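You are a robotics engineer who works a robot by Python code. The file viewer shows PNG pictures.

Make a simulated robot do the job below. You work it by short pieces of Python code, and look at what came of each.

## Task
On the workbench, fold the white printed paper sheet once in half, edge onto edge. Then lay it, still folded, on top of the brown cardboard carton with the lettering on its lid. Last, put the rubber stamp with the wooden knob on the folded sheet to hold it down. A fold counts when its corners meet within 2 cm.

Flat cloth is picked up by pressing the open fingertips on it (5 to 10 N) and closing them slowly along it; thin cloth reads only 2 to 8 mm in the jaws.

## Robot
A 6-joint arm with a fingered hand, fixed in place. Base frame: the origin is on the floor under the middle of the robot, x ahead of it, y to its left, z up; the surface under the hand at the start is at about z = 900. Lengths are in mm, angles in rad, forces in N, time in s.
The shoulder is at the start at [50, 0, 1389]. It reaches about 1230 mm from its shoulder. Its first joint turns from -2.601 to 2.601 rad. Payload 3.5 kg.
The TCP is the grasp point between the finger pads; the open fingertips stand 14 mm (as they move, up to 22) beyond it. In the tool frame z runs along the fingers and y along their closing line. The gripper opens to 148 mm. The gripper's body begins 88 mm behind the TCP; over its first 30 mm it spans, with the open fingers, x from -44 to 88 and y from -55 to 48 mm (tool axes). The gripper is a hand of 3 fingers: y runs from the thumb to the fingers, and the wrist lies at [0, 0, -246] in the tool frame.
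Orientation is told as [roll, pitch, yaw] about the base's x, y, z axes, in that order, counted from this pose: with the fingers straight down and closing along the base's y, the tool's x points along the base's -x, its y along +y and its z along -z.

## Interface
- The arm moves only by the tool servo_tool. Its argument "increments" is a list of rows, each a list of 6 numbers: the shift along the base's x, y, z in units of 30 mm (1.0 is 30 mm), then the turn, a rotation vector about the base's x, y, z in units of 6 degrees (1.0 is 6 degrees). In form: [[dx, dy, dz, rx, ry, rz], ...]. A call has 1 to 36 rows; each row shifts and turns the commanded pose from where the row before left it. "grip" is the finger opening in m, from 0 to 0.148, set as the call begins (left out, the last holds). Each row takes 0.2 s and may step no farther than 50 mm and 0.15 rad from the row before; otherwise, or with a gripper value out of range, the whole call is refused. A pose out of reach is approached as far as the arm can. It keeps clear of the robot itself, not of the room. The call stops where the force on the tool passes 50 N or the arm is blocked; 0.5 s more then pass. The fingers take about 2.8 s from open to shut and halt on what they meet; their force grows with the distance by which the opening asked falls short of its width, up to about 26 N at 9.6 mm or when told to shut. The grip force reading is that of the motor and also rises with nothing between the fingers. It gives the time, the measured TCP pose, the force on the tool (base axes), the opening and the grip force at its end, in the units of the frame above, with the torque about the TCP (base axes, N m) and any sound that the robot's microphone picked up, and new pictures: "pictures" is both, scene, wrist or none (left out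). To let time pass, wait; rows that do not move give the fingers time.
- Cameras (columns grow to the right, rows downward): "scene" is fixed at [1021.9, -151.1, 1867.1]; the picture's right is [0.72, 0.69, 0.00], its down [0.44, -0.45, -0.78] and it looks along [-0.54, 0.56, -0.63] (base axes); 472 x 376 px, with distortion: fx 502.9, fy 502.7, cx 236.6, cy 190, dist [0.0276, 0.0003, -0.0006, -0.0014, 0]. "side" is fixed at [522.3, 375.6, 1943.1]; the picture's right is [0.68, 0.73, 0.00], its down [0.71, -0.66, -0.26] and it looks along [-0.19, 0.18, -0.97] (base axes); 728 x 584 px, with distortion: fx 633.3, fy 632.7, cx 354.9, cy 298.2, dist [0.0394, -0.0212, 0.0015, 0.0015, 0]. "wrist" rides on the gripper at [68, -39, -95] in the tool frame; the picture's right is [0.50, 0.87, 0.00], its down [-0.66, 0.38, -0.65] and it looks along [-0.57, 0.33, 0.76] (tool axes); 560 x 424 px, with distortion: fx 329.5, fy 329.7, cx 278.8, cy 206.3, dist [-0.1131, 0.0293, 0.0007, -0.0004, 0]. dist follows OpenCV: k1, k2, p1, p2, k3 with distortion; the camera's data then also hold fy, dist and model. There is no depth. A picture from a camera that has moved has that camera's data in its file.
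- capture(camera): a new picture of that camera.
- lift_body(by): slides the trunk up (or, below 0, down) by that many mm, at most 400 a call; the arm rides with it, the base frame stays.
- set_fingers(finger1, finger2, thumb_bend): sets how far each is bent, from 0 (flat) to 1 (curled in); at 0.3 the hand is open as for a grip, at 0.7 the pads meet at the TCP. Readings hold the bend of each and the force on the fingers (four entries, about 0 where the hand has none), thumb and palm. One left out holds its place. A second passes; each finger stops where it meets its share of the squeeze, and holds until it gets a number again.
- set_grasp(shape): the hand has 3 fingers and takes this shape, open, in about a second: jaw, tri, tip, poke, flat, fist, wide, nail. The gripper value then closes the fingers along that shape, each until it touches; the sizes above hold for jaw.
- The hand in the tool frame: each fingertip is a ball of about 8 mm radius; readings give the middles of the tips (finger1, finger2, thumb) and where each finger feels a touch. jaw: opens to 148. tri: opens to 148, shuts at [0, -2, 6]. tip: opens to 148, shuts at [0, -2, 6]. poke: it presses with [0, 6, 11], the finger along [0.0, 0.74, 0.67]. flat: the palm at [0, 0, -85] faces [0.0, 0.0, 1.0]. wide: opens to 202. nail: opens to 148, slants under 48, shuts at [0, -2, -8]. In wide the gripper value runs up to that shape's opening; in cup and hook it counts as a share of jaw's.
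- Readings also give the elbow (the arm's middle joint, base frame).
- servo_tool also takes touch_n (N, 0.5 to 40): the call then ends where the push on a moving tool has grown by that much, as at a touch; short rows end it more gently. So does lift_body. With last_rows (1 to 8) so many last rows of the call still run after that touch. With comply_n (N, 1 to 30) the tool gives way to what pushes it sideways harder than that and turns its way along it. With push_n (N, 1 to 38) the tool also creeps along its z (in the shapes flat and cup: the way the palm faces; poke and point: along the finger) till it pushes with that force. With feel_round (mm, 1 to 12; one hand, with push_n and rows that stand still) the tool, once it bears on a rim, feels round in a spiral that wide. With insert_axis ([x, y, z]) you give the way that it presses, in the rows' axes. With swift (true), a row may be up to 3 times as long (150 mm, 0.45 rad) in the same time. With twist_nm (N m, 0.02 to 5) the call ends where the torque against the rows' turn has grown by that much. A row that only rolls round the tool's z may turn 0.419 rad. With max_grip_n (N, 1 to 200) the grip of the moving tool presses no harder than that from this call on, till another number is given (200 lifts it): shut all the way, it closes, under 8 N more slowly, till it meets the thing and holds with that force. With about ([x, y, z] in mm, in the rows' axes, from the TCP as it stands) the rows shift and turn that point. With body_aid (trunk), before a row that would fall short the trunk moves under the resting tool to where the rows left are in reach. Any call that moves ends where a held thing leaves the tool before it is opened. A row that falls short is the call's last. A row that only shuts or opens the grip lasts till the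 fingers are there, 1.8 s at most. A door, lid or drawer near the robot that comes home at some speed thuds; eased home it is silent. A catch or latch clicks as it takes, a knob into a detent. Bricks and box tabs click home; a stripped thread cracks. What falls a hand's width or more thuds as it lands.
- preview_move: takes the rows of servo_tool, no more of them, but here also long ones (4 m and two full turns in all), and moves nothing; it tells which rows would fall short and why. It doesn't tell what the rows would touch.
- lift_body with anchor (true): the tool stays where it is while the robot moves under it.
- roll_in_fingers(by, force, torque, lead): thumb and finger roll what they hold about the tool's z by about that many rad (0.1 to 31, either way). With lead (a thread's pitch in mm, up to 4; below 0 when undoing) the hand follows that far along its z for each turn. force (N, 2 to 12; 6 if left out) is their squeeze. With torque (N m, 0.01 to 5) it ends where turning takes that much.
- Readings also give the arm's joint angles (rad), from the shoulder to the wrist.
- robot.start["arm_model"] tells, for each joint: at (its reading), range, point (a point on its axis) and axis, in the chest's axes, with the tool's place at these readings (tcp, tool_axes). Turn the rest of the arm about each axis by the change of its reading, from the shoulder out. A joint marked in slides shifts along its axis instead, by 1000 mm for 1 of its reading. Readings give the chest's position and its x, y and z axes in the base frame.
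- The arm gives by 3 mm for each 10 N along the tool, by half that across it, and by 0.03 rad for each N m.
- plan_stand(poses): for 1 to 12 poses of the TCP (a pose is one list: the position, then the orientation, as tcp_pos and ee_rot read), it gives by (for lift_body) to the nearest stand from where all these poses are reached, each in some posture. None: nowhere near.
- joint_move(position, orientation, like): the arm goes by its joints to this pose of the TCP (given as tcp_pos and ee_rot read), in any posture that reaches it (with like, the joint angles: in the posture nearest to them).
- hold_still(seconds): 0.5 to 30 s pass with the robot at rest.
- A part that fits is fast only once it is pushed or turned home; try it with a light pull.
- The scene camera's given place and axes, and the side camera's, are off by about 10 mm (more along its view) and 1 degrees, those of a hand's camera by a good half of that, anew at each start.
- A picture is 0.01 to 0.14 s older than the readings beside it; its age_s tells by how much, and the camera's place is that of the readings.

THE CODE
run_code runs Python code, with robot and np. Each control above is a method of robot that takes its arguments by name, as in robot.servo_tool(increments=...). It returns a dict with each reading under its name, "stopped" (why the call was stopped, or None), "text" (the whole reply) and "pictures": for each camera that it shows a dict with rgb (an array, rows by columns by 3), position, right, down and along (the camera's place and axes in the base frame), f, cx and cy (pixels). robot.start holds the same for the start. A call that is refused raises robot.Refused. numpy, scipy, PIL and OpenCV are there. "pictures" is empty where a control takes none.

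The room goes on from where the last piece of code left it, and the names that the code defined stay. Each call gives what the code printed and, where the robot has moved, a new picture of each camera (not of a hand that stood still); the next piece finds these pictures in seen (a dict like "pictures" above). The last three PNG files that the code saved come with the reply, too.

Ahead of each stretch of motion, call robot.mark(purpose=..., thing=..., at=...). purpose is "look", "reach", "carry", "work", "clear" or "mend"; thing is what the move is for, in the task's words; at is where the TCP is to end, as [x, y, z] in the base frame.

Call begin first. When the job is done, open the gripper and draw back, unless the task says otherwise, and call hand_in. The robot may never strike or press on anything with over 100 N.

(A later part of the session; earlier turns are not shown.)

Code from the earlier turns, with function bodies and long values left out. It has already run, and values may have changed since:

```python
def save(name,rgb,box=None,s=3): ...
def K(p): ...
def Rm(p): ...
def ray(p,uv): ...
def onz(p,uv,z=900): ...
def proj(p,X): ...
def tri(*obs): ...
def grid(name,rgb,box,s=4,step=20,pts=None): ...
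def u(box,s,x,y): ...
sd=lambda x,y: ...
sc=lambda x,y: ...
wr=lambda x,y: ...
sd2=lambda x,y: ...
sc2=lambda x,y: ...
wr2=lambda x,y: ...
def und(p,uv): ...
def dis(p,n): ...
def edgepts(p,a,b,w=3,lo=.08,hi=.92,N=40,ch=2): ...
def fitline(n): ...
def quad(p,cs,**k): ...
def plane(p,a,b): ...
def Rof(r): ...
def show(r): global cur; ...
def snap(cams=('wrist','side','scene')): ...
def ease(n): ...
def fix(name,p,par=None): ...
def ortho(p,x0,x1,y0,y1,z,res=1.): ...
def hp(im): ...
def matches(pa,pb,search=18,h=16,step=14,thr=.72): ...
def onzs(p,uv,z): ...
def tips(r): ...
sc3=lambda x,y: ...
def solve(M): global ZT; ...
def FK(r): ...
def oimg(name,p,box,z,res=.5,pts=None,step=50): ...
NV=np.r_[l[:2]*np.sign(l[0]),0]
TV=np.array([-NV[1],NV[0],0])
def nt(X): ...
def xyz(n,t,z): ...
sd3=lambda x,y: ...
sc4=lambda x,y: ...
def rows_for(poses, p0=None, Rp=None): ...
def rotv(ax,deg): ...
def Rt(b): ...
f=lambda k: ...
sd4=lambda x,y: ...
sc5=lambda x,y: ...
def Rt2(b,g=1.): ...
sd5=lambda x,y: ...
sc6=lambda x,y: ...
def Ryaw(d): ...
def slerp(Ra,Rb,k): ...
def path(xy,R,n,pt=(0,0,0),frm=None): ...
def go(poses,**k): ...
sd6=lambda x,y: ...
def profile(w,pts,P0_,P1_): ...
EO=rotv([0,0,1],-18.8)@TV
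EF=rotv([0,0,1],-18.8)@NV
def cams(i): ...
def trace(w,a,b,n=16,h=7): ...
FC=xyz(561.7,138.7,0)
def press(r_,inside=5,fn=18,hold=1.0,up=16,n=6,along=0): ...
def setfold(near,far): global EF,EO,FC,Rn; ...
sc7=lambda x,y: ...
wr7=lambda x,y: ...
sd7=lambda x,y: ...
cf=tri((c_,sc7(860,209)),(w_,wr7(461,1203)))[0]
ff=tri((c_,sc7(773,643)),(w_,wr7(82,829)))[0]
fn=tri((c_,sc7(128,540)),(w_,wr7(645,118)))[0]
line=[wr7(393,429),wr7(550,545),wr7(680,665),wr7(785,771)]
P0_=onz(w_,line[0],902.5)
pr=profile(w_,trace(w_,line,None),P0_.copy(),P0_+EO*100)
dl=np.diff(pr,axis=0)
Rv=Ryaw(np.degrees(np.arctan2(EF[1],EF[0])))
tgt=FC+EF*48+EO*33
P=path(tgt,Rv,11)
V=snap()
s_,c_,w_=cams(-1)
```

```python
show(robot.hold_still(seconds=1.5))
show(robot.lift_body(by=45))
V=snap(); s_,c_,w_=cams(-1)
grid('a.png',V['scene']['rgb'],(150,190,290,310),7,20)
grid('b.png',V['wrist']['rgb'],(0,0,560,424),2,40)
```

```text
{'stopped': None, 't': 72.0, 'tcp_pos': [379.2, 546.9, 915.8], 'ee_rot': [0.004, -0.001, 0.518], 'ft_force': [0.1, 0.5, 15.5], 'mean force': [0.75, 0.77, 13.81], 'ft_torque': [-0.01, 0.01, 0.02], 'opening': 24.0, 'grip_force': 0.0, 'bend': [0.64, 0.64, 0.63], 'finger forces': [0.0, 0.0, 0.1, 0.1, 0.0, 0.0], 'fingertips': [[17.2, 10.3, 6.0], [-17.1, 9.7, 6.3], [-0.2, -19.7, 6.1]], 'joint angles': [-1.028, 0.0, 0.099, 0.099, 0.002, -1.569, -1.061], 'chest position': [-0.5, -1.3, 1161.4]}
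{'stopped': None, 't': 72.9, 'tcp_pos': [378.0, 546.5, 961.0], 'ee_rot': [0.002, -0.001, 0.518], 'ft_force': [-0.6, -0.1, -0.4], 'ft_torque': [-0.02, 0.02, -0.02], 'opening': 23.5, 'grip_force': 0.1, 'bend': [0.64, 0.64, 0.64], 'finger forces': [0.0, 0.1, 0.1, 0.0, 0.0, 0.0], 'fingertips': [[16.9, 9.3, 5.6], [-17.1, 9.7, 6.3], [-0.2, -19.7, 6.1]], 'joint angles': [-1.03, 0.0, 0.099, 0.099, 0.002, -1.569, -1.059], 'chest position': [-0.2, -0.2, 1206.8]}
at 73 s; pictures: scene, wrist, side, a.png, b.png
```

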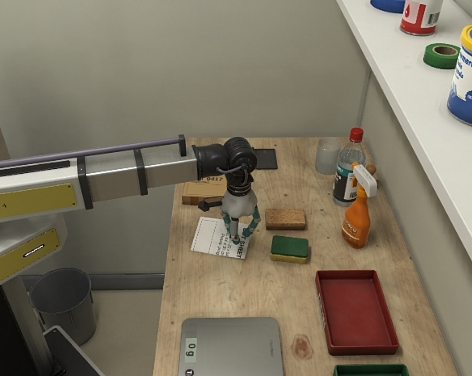

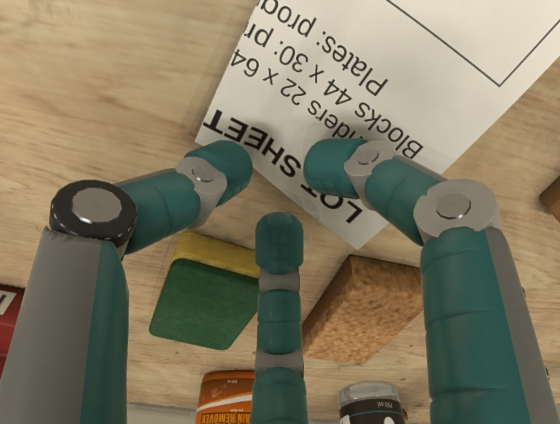

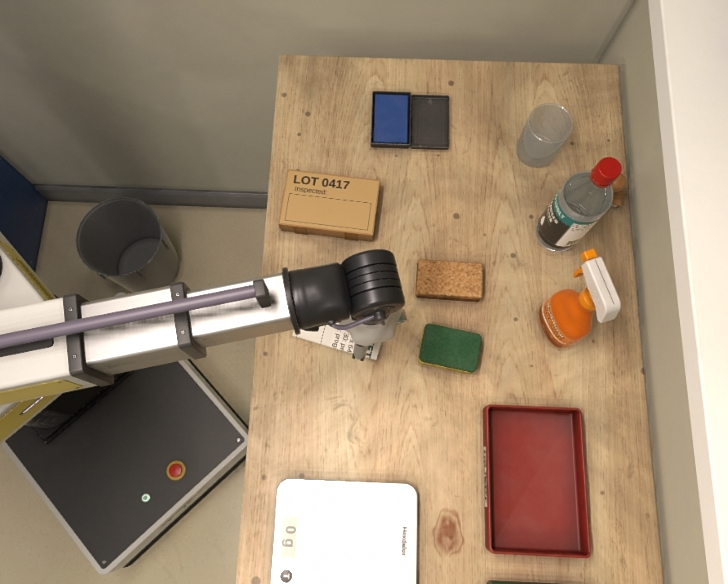

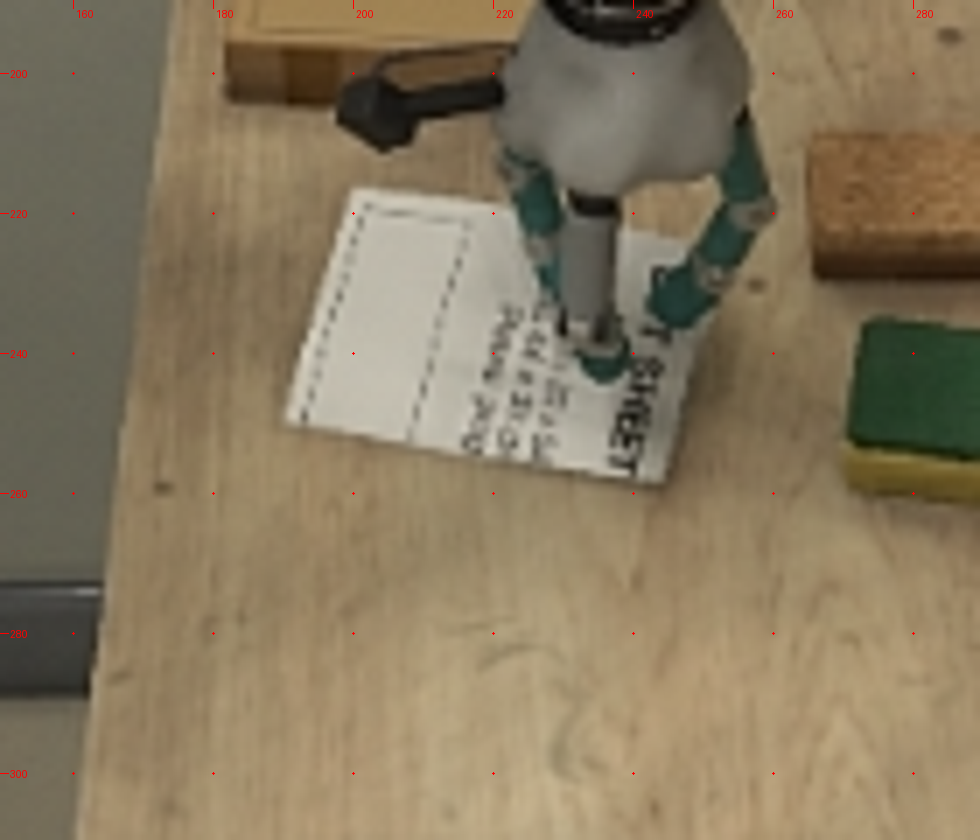

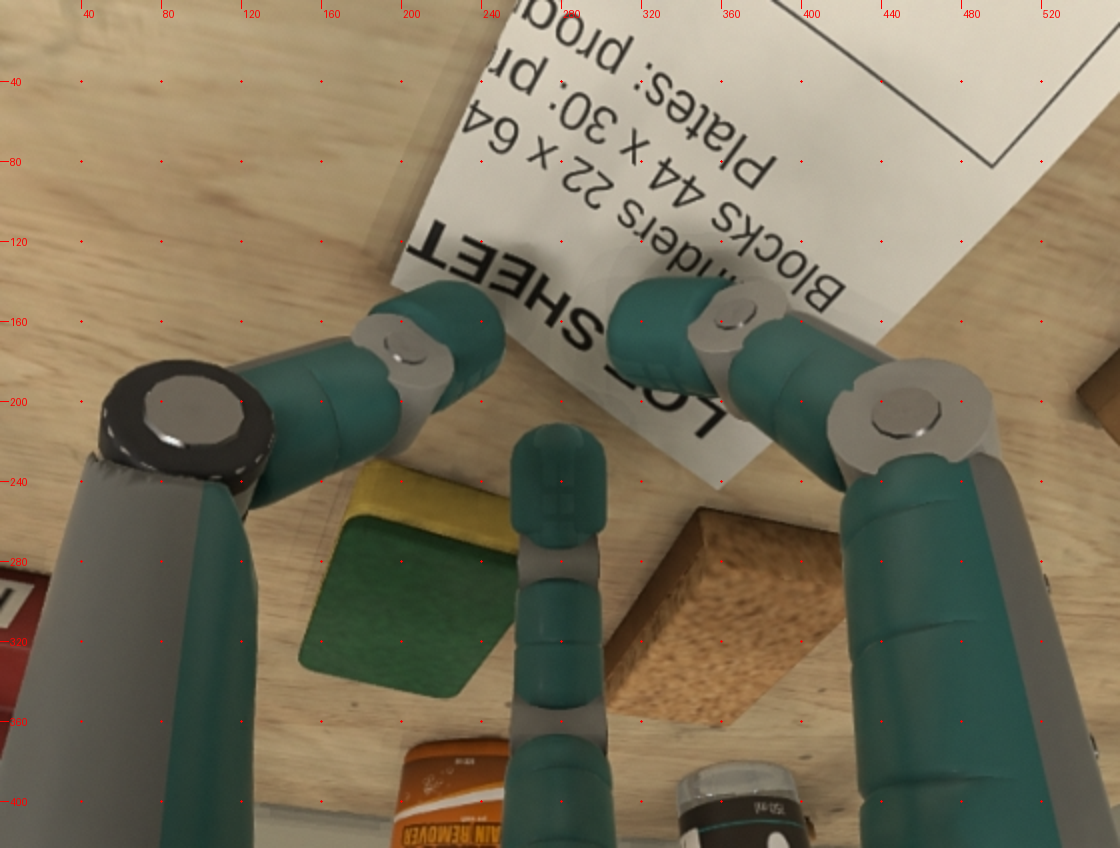

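```python
V=snap(); s_,c_,w_=cams(-1)
ff=tri((c_,sc6(664,483)),(w_,(195,141)))[0]; fn=onz(c_,sc6(284,420),901); setfold(nt(fn)[:2],nt(ff)[:2])
print(nt(ff),nt(fn))
def inplane(p,q,P0_):
    o,d=ray(p,q); X=o+d*((P0_-o)@EF)/(d@EF); return X
def onsphere(p,q,P0_,L=104):
    o,d=ray(p,q); b=(o-P0_)@d; c=(o-P0_)@(o-P0_)-L*L; return o+d*(-b-np.sqrt(b*b-c)),o+d*(-b+np.sqrt(b*b-c))
print('far corner',nt(inplane(w_,(358.5,244),ff)),'near corner',[nt(x) for x in onsphere(c_,sc6(354,186),fn)], nt(inplane(c_,sc6(354,186),fn)))
print(profile(w_,[(195,141),(222,153),(255,171),(300,202),(358.5,244)],ff.copy(),ff+EO*100))
grid('a.png',V['scene']['rgb'],(180,205,265,270),12,20)
grid('b.png',V['wrist']['rgb'],(160,0,560,300),3,20)
```

```text
[635.4 125.2 901.4] [491.9 160.6 901. ]
far corner [659.  220.9 931. ] near corner [array([521. , 185.7, 997.6]), array([516.7, 255.6, 935.1])] [516.4 260.1 931.1]
[[ 0.   1.5]
 [15.2  1.8]
 [34.9  5.3]
 [62.4 15.8]
 [98.6 31. ]]
at 73 s; pictures: a.png, b.png
```

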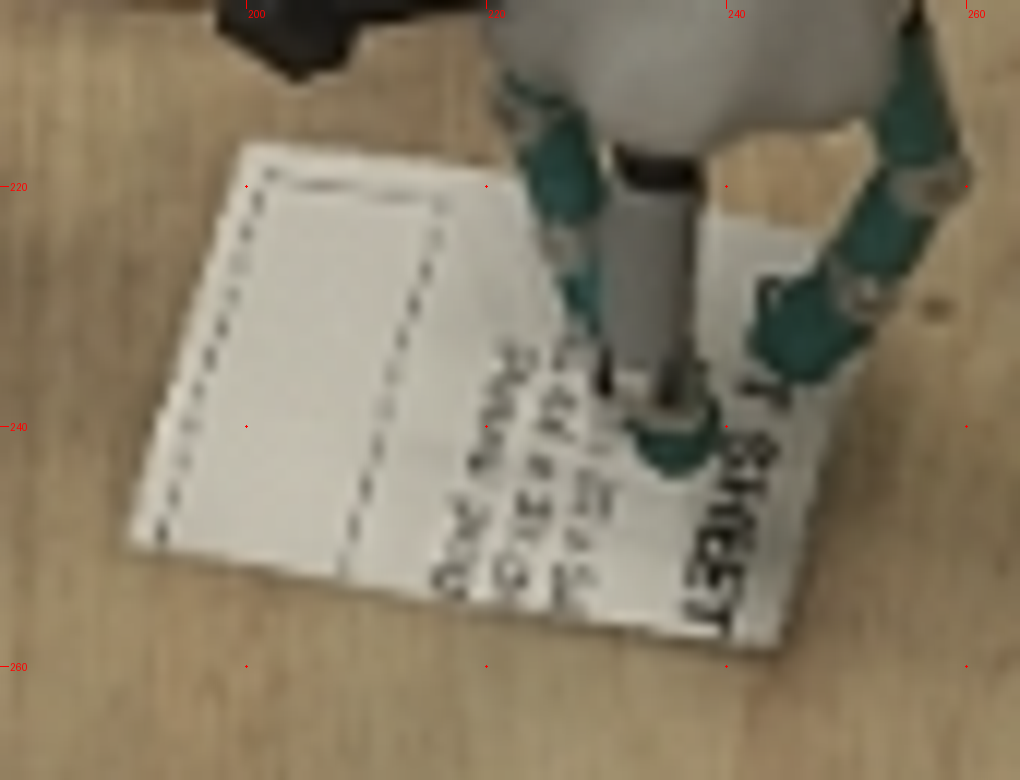

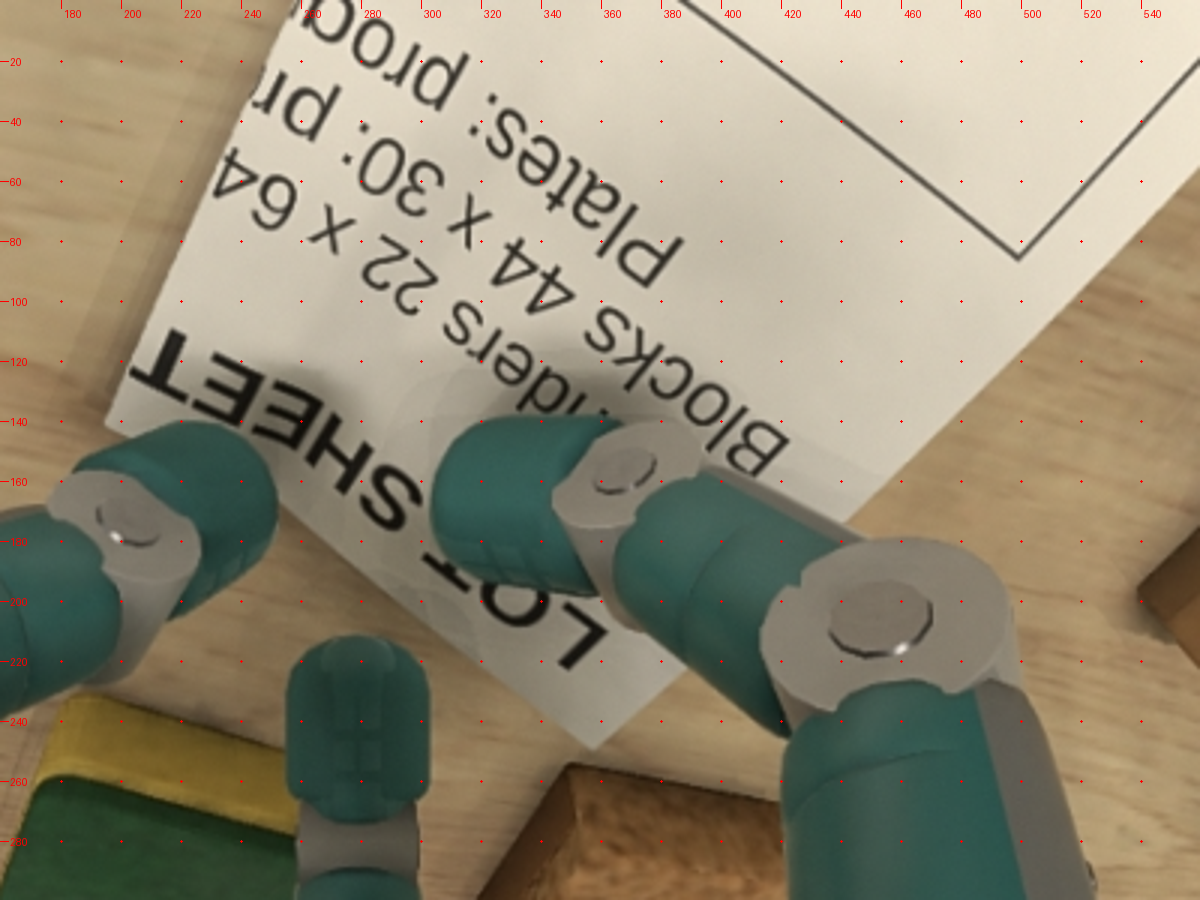

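```python
aF=np.degrees(np.arctan2(EF[1],EF[0])); print(aF, nt(FC))
PAIR=np.array([0,22.5,6.])
Rs=rotv(EF,-2)@Ryaw(aF)
tgt=FC+EF*15+EO*76.5
robot.mark(purpose='reach',thing='white printed paper sheet',at=[float(tgt[0]),float(tgt[1]),916])
go(path(tgt,Rs,7,pt=PAIR),grip=0.074)
show(robot.lift_body(by=-34))
show(robot.lift_body(by=-15,touch_n=5))
show(robot.hold_still(seconds=0.5))
print(nt(tips(cur)))
V=snap(); s_,c_,w_=cams(-1)
grid('a.png',V['scene']['rgb'],(150,190,290,310),7,20)
grid('b.png',V['wrist']['rgb'],(0,0,560,424),2,40)
```

```text
30.44387306876212 [563.6 142.9   0. ]
{'stopped': None, 't': 75.0, 'tcp_pos': [339.1, 550.7, 960.0], 'ee_rot': [-0.035, -0.001, 0.529], 'ft_force': [0.1, -0.8, -1.0], 'ft_torque': [0.01, -0.01, -0.01], 'opening': 73.5, 'grip_force': 0.0, 'bend': [0.5, 0.5, 0.5], 'finger forces': [0.0, 0.1, 0.0, 0.1, 0.0, 0.0], 'fingertips': [[37.9, 22.5, 6.1], [-38.4, 22.2, 5.6], [0.1, -45.1, 6.1]], 'joint angles': [-1.098, 0.0, 0.093, 0.093, -0.03, -1.588, -1.004], "joints allow a turn about the tool's z of": [4.014, -1.92], 'chest position': [0.5, -0.1, 1205.7]}
{'stopped': None, 't': 76.0, 'tcp_pos': [339.8, 550.1, 926.3], 'ee_rot': [-0.035, -0.001, 0.529], 'ft_force': [0.3, 0.8, -0.2], 'ft_torque': [-0.01, 0.0, 0.05], 'opening': 73.5, 'grip_force': 0.1, 'bend': [0.5, 0.5, 0.5], 'finger forces': [0.0, 0.0, 0.1, 0.1, 0.1, 0.0], 'fingertips': [[37.9, 22.5, 6.1], [-38.4, 22.2, 5.6], [0.1, -45.1, 6.1]], 'joint angles': [-1.098, 0.0, 0.093, 0.093, -0.03, -1.588, -1.004], 'chest position': [-0.4, -0.3, 1171.5]}
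{'stopped': 'the force on the tool changed by as much as was asked; the commanded pose is now the measured one', 't': 77.5, 'tcp_pos': [339.3, 550.8, 914.9], 'ee_rot': [-0.027, -0.001, 0.528], 'ft_force': [-0.8, 0.9, 8.4], 'ft_torque': [0.11, 0.13, -0.03], 'opening': 73.6, 'grip_force': 0.0, 'bend': [0.51, 0.5, 0.5], 'finger forces': [0.0, 0.1, 0.0, 0.0, 0.0, 0.0], 'fingertips': [[37.9, 22.5, 6.1], [-38.9, 22.0, 6.4], [0.1, -45.1, 6.1]], 'joint angles': [-1.096, 0.0, 0.093, 0.093, -0.023, -1.587, -1.004], 'chest position': [-0.3, -0.1, 1161.3]}
{'stopped': None, 't': 78.0, 'tcp_pos': [339.2, 550.9, 915.0], 'ee_rot': [-0.027, -0.001, 0.528], 'ft_force': [0.3, -0.1, 10.6], 'mean force': [0.45, 0.4, 9.05], 'ft_torque': [0.24, 0.11, -0.01], 'opening': 73.4, 'grip_force': 0.0, 'bend': [0.51, 0.5, 0.5], 'finger forces': [0.0, 0.4, 0.0, 0.0, 0.0, 0.1], 'fingertips': [[37.9, 22.5, 6.1], [-38.9, 22.0, 6.4], [0.1, -45.1, 6.1]], 'touch': [None, [-37.1, 26.2, 14.7], None], 'joint angles': [-1.096, 0.0, 0.093, 0.093, -0.023, -1.587, -1.004], 'chest position': [-0.3, -0.2, 1161.3]}
[[560.4 223.2 908.3]
 [634.7 204.1 908. ]
 [580.6 148.5 910.1]]
at 78 s; pictures: scene, wrist, side, a.png, b.png
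```

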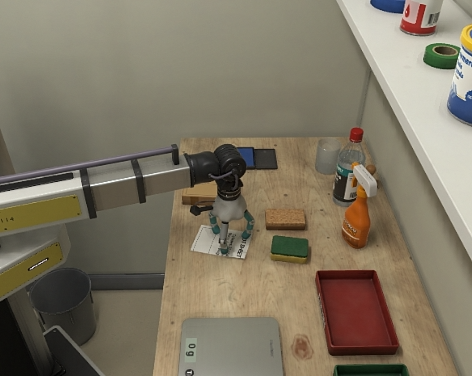

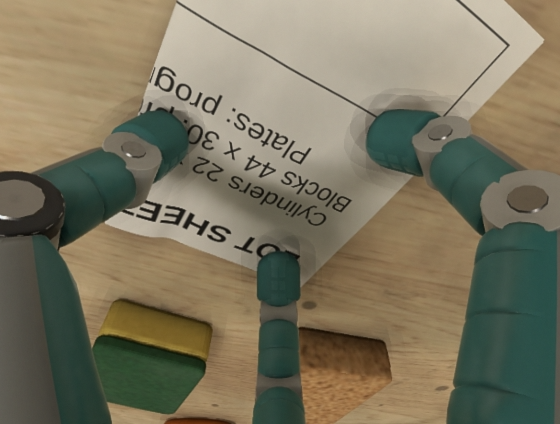

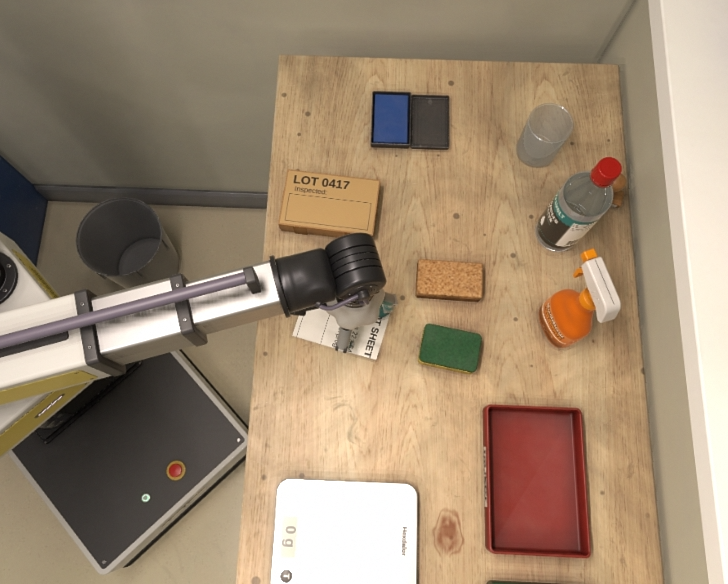

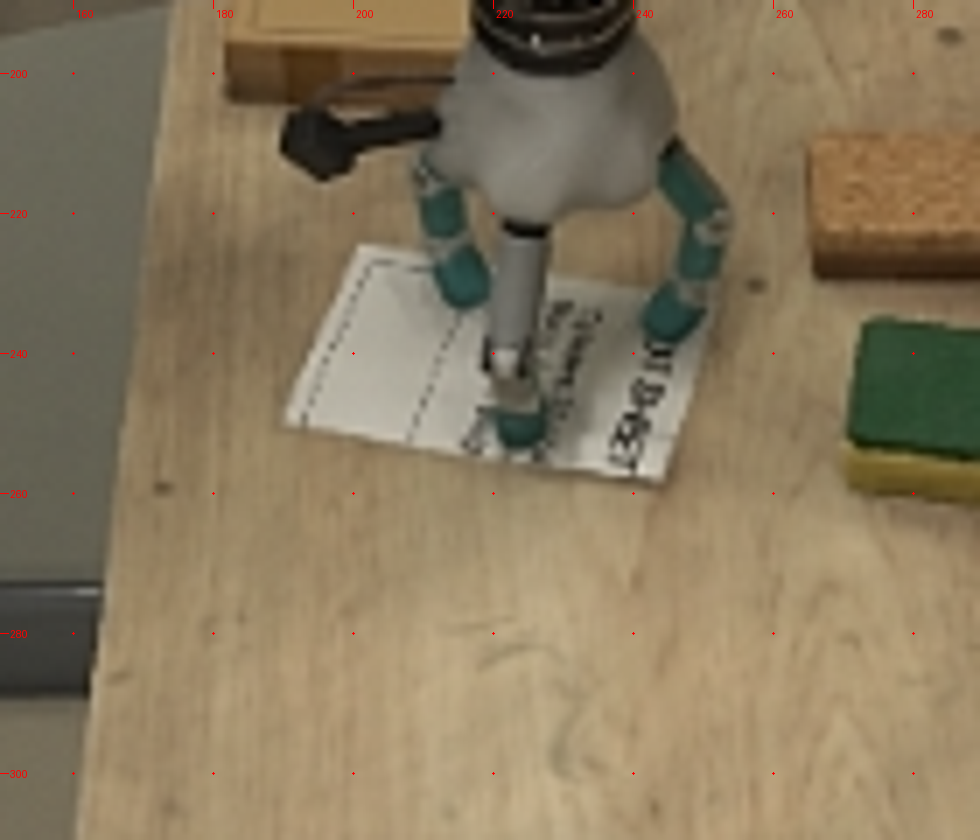

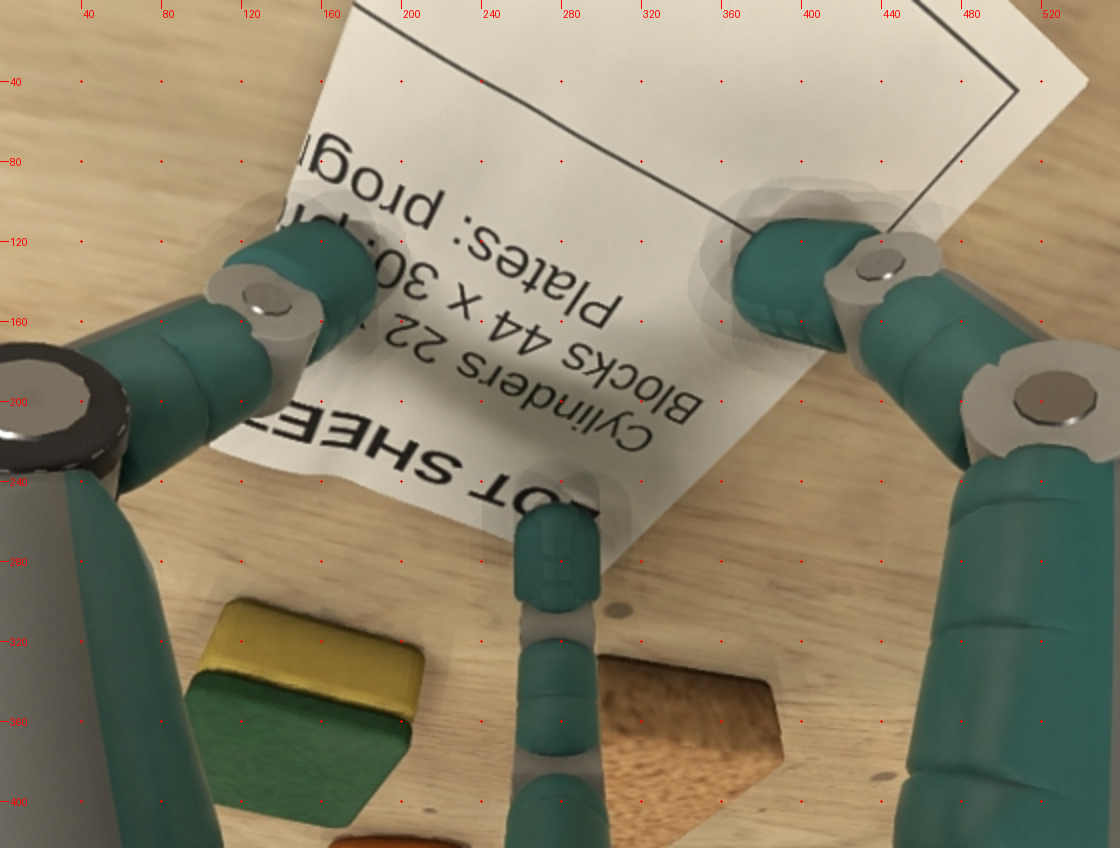

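```python
p0,Rc=FK(cur); FCt=Rc.T@(FC+[0,0,901]-p0); print(FCt)
rot=-(90+np.degrees(np.arctan2(EF@TV,EF@NV))); print(rot)
Re=rotv([0,0,1],rot)@Rc
# keep the sheet's middle on a straight line
MID=Rc.T@(FC+EO*52+[0,0,901]-p0)
tgt=xyz(404+52,240,0)
robot.mark(purpose='carry',thing='white printed paper sheet',at=[float(v) for v in xyz(458,225,915).round()])
go(path(tgt,Re,20,pt=MID))
print(nt(tips(cur)))
V=snap(); s_,c_,w_=cams(-1)
grid('a.png',V['scene']['rgb'],(130,170,270,290),7,20)
grid('b.png',V['wrist']['rgb'],(0,0,560,424),2,40)
```

```text
[ 15.2 -54.4  15.5]
-76.15166820300068
{'stopped': None, 't': 82.5, 'tcp_pos': [224.1, 483.3, 915.8], 'ee_rot': [-0.016, 0.006, -0.797], 'ft_force': [2.3, 1.8, 14.9], 'ft_torque': [0.26, -0.28, 0.0], 'opening': 73.4, 'grip_force': 0.0, 'bend': [0.5, 0.5, 0.5], 'finger forces': [0.2, 0.1, 0.0, 0.0, 0.0, 0.1], 'fingertips': [[38.7, 22.6, 5.6], [-38.8, 23.4, 6.2], [0.1, -45.1, 6.1]], 'joint angles': [-1.222, 0.0, 0.038, 0.038, 0.009, -1.583, 0.447], "joints allow a turn about the tool's z of": [2.443, -3.316], 'chest position': [-0.2, -0.2, 1161.3]}
[[484.6 263.1 910.1]
 [485.4 185.6 909. ]
 [416.9 224.5 910.4]]
at 82 s; pictures: scene, wrist, side, a.png, b.png
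```

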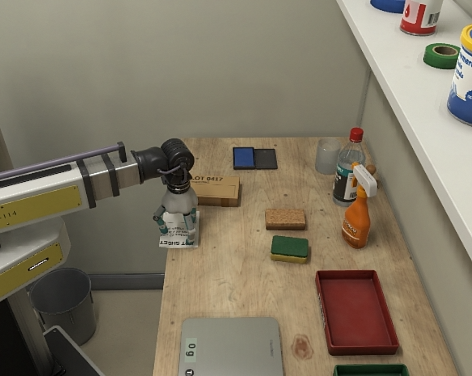

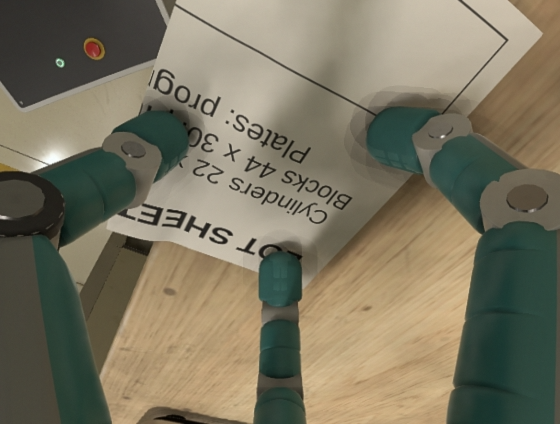

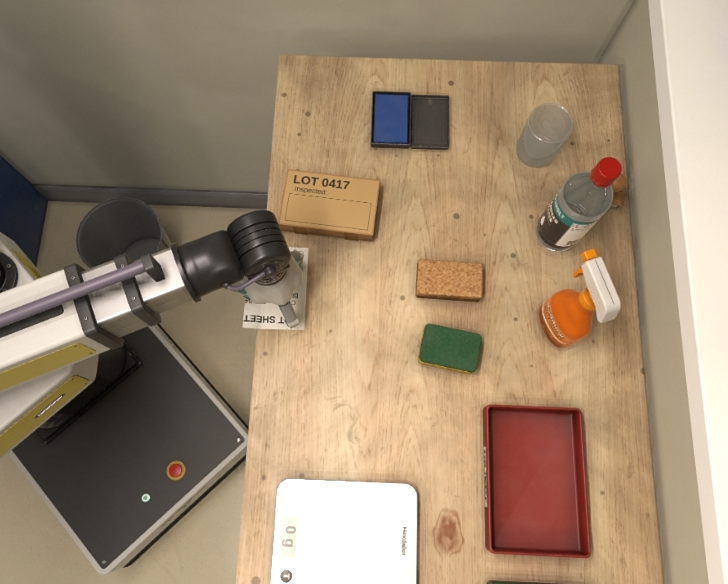

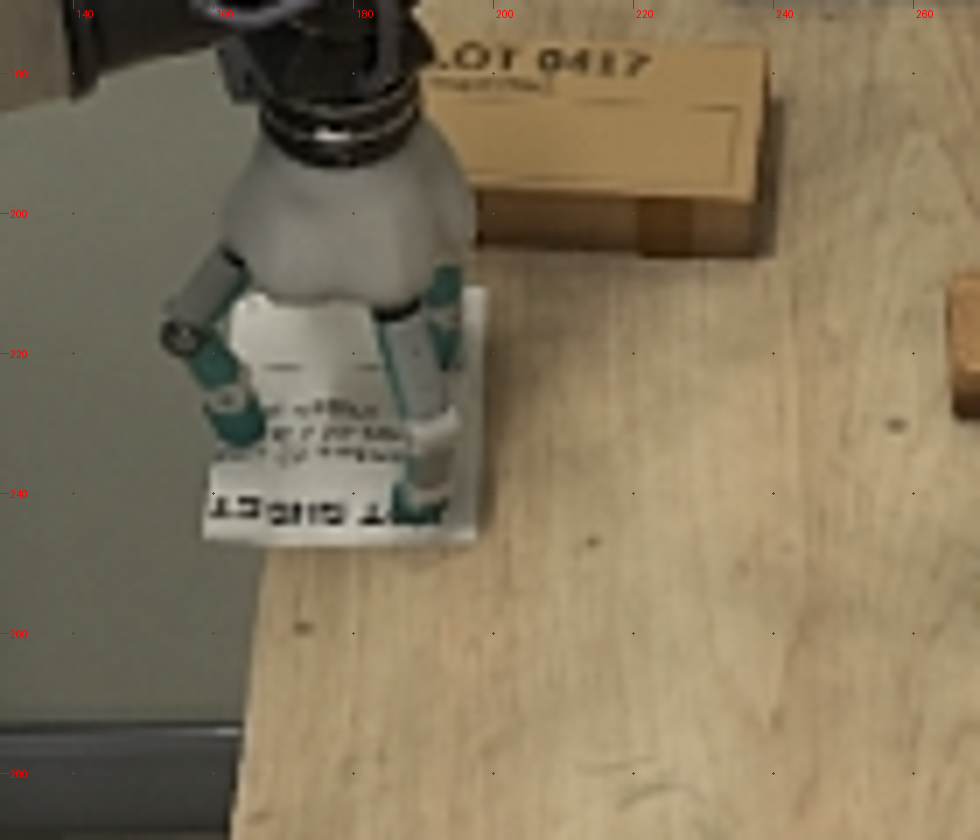

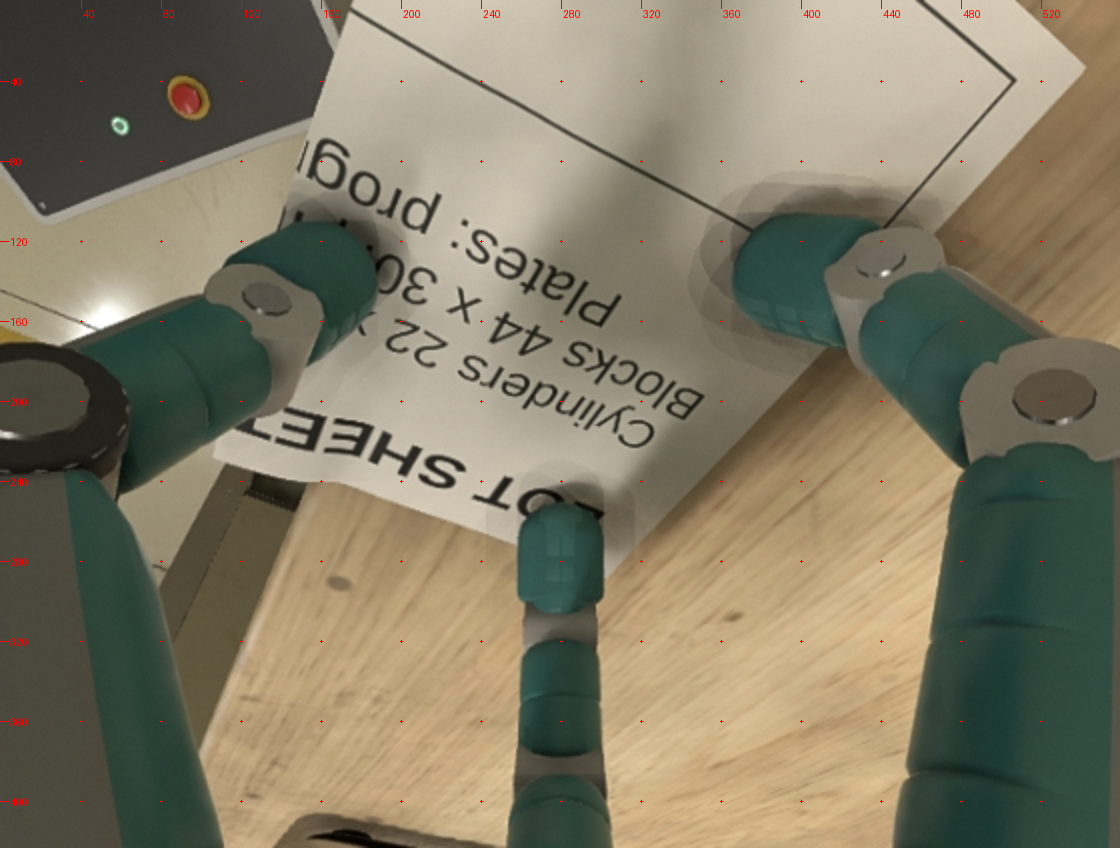

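```python
EF=-TV; EO=NV.copy(); aF=np.degrees(np.arctan2(EF[1],EF[0]))
p0,Rc=FK(cur); a=p0+Rc@PAIR
rows=[[*(-NV*2.5/30),0,0,0]]*2
robot.mark(purpose='mend',thing='white printed paper sheet',at=[float(v) for v in xyz(457,225,912).round()])
rows+=rows_for(path(a,rotv(EF,10)@Rc,5,pt=PAIR))
print(robot.preview_move(increments=rows)['text'])
show(robot.servo_tool(increments=rows))
print(nt(tips(cur)))
show(robot.lift_body(by=-10,touch_n=3))
print(nt(tips(cur)))
V=snap(); s_,c_,w_=cams(-1)
grid('a.png',V['scene']['rgb'],(130,170,270,290),7,20)
grid('b.png',V['wrist']['rgb'],(0,0,560,424),2,40)
```

```text
every row is in reach
fingertips at the last pose, as now bent (base frame): [[207.0, 521.0, 916.0], [262.0, 466.0, 916.0], [187.0, 447.0, 907.0]]
{'stopped': None, 't': 84.4, 'tcp_pos': [217.8, 477.2, 918.3], 'ee_rot': [0.142, 0.0, -0.802], 'ft_force': [0.4, 0.6, 0.4], 'ft_torque': [-0.04, -0.02, 0.02], 'opening': 57.0, 'grip_force': 2.7, 'bend': [0.57, 0.57, 0.54], 'finger forces': [0.0, 0.1, 0.0, 0.1, 0.1, 0.1], 'fingertips': [[27.4, 16.5, 4.7], [-28.5, 15.9, 3.7], [0.1, -34.2, 4.2]], 'joint angles': [-1.265, 0.0, 0.017, 0.017, -0.068, -1.447, 0.499], "joints allow a turn about the tool's z of": [2.443, -3.491], 'chest position': [-0.1, 0.4, 1161.2]}
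[[470.5 251.7 916. ]
 [469.5 195.8 916.9]
 [420.1 224.6 909.3]]
{'stopped': 'the force on the tool changed by as much as was asked; the commanded pose is now the measured one', 't': 85.5, 'tcp_pos': [218.1, 475.8, 915.6], 'ee_rot': [0.138, 0.001, -0.8], 'ft_force': [-1.0, -0.9, 0.6], 'ft_torque': [0.0, 0.06, -0.01], 'opening': 52.1, 'grip_force': 1.1, 'bend': [0.56, 0.56, 0.56], 'finger forces': [0.1, 0.0, 0.0, 0.0, 0.1, 0.0], 'fingertips': [[30.6, 17.9, 5.8], [-29.1, 17.0, 5.3], [-1.0, -33.1, 4.9]], 'joint angles': [-1.264, 0.0, 0.017, 0.017, -0.066, -1.449, 0.497], 'chest position': [-0.2, 0.5, 1157.3]}
[[471.2 253.7 912.3]
 [470.1 194.  912.7]
 [420.5 222.3 906.2]]
at 86 s; pictures: scene, wrist, side, a.png, b.png
```

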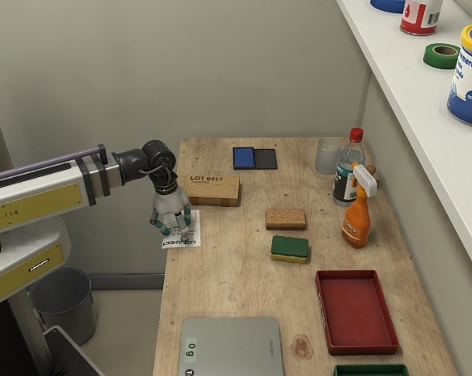

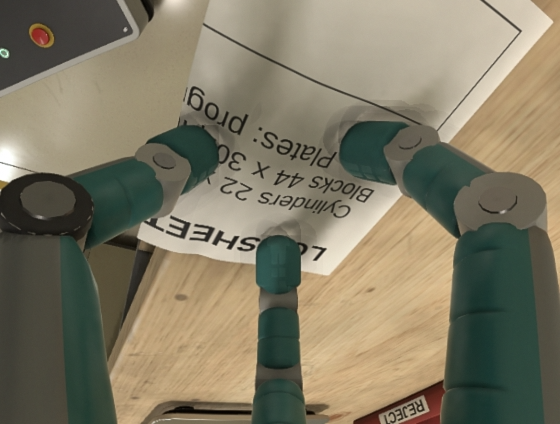

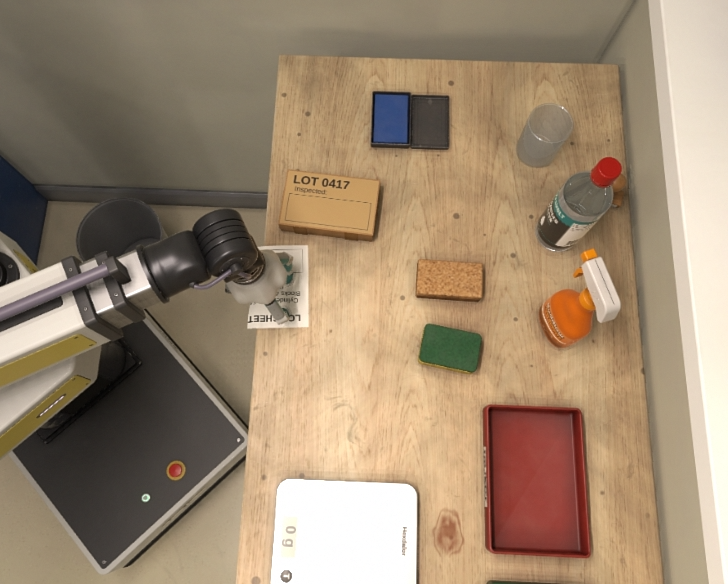

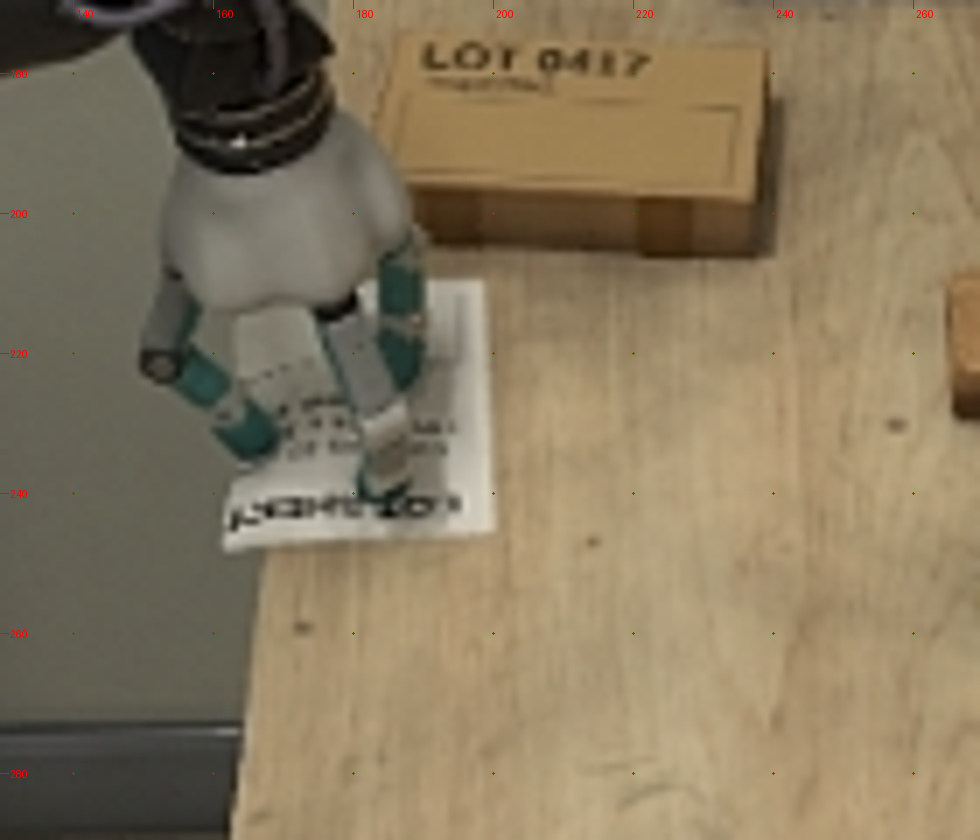

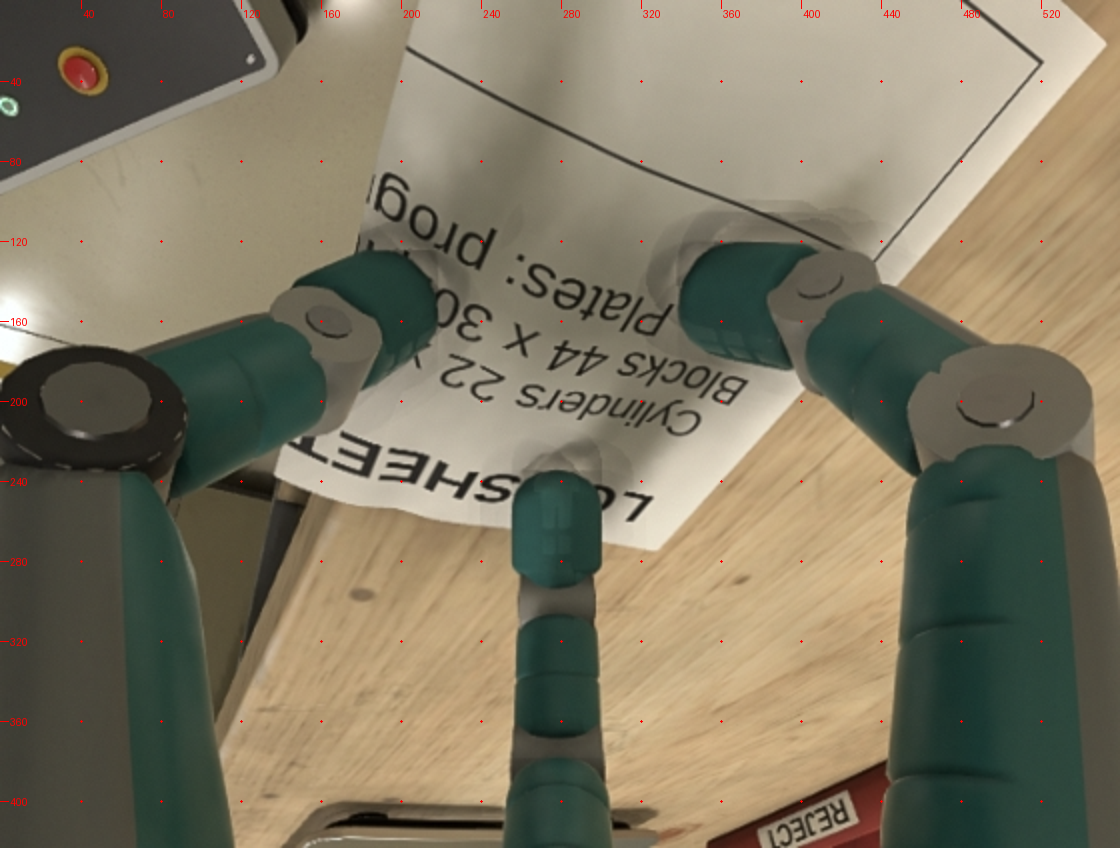

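```python
show(robot.set_fingers(finger1=0.555,finger2=0.555,thumb_bend=0.555))
show(robot.servo_tool(increments=[[*(-NV*3.3/30),0,0,0]]*3))
print(nt(tips(cur)))
V=snap(); s_,c_,w_=cams(-1)
grid('a.png',V['scene']['rgb'],(130,170,270,290),7,20)
grid('b.png',V['wrist']['rgb'],(0,0,560,424),2,40)
```

```text
{'stopped': None, 't': 86.4, 'tcp_pos': [218.5, 476.3, 915.5], 'ee_rot': [0.14, 0.001, -0.8], 'ft_force': [-0.7, 0.3, 0.4], 'mean force': [-0.16, -0.29, 0.92], 'ft_torque': [0.0, 0.01, 0.02], 'opening': 45.8, 'grip_force': 0.1, 'bend': [0.55, 0.55, 0.55], 'finger forces': [0.0, 0.0, 0.0, 0.1, 0.0, 0.0], 'fingertips': [[31.9, 17.9, 6.1], [-31.5, 18.5, 6.5], [-0.6, -35.3, 6.9]], 'joint angles': [-1.264, 0.0, 0.017, 0.017, -0.066, -1.449, 0.497], 'chest position': [-0.0, 0.8, 1157.3]}
{'stopped': None, 't': 87.3, 'tcp_pos': [210.2, 470.4, 915.8], 'ee_rot': [0.14, 0.001, -0.8], 'ft_force': [0.9, 0.1, -0.2], 'ft_torque': [0.01, -0.02, 0.02], 'opening': 45.8, 'grip_force': 0.1, 'bend': [0.55, 0.55, 0.55], 'finger forces': [0.0, 0.0, 0.1, 0.0, 0.0, 0.1], 'fingertips': [[31.9, 17.9, 6.1], [-31.5, 18.5, 6.5], [-0.6, -35.3, 6.9]], 'joint angles': [-1.274, 0.0, 0.012, 0.012, -0.068, -1.449, 0.51], "joints allow a turn about the tool's z of": [2.443, -3.491], 'chest position': [-0.1, 0.6, 1159.0]}
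[[461.8 256.7 912.3]
 [462.3 193.3 911.9]
 [409.2 224.3 904. ]]
at 87 s; pictures: scene, wrist, side, a.png, b.png
```

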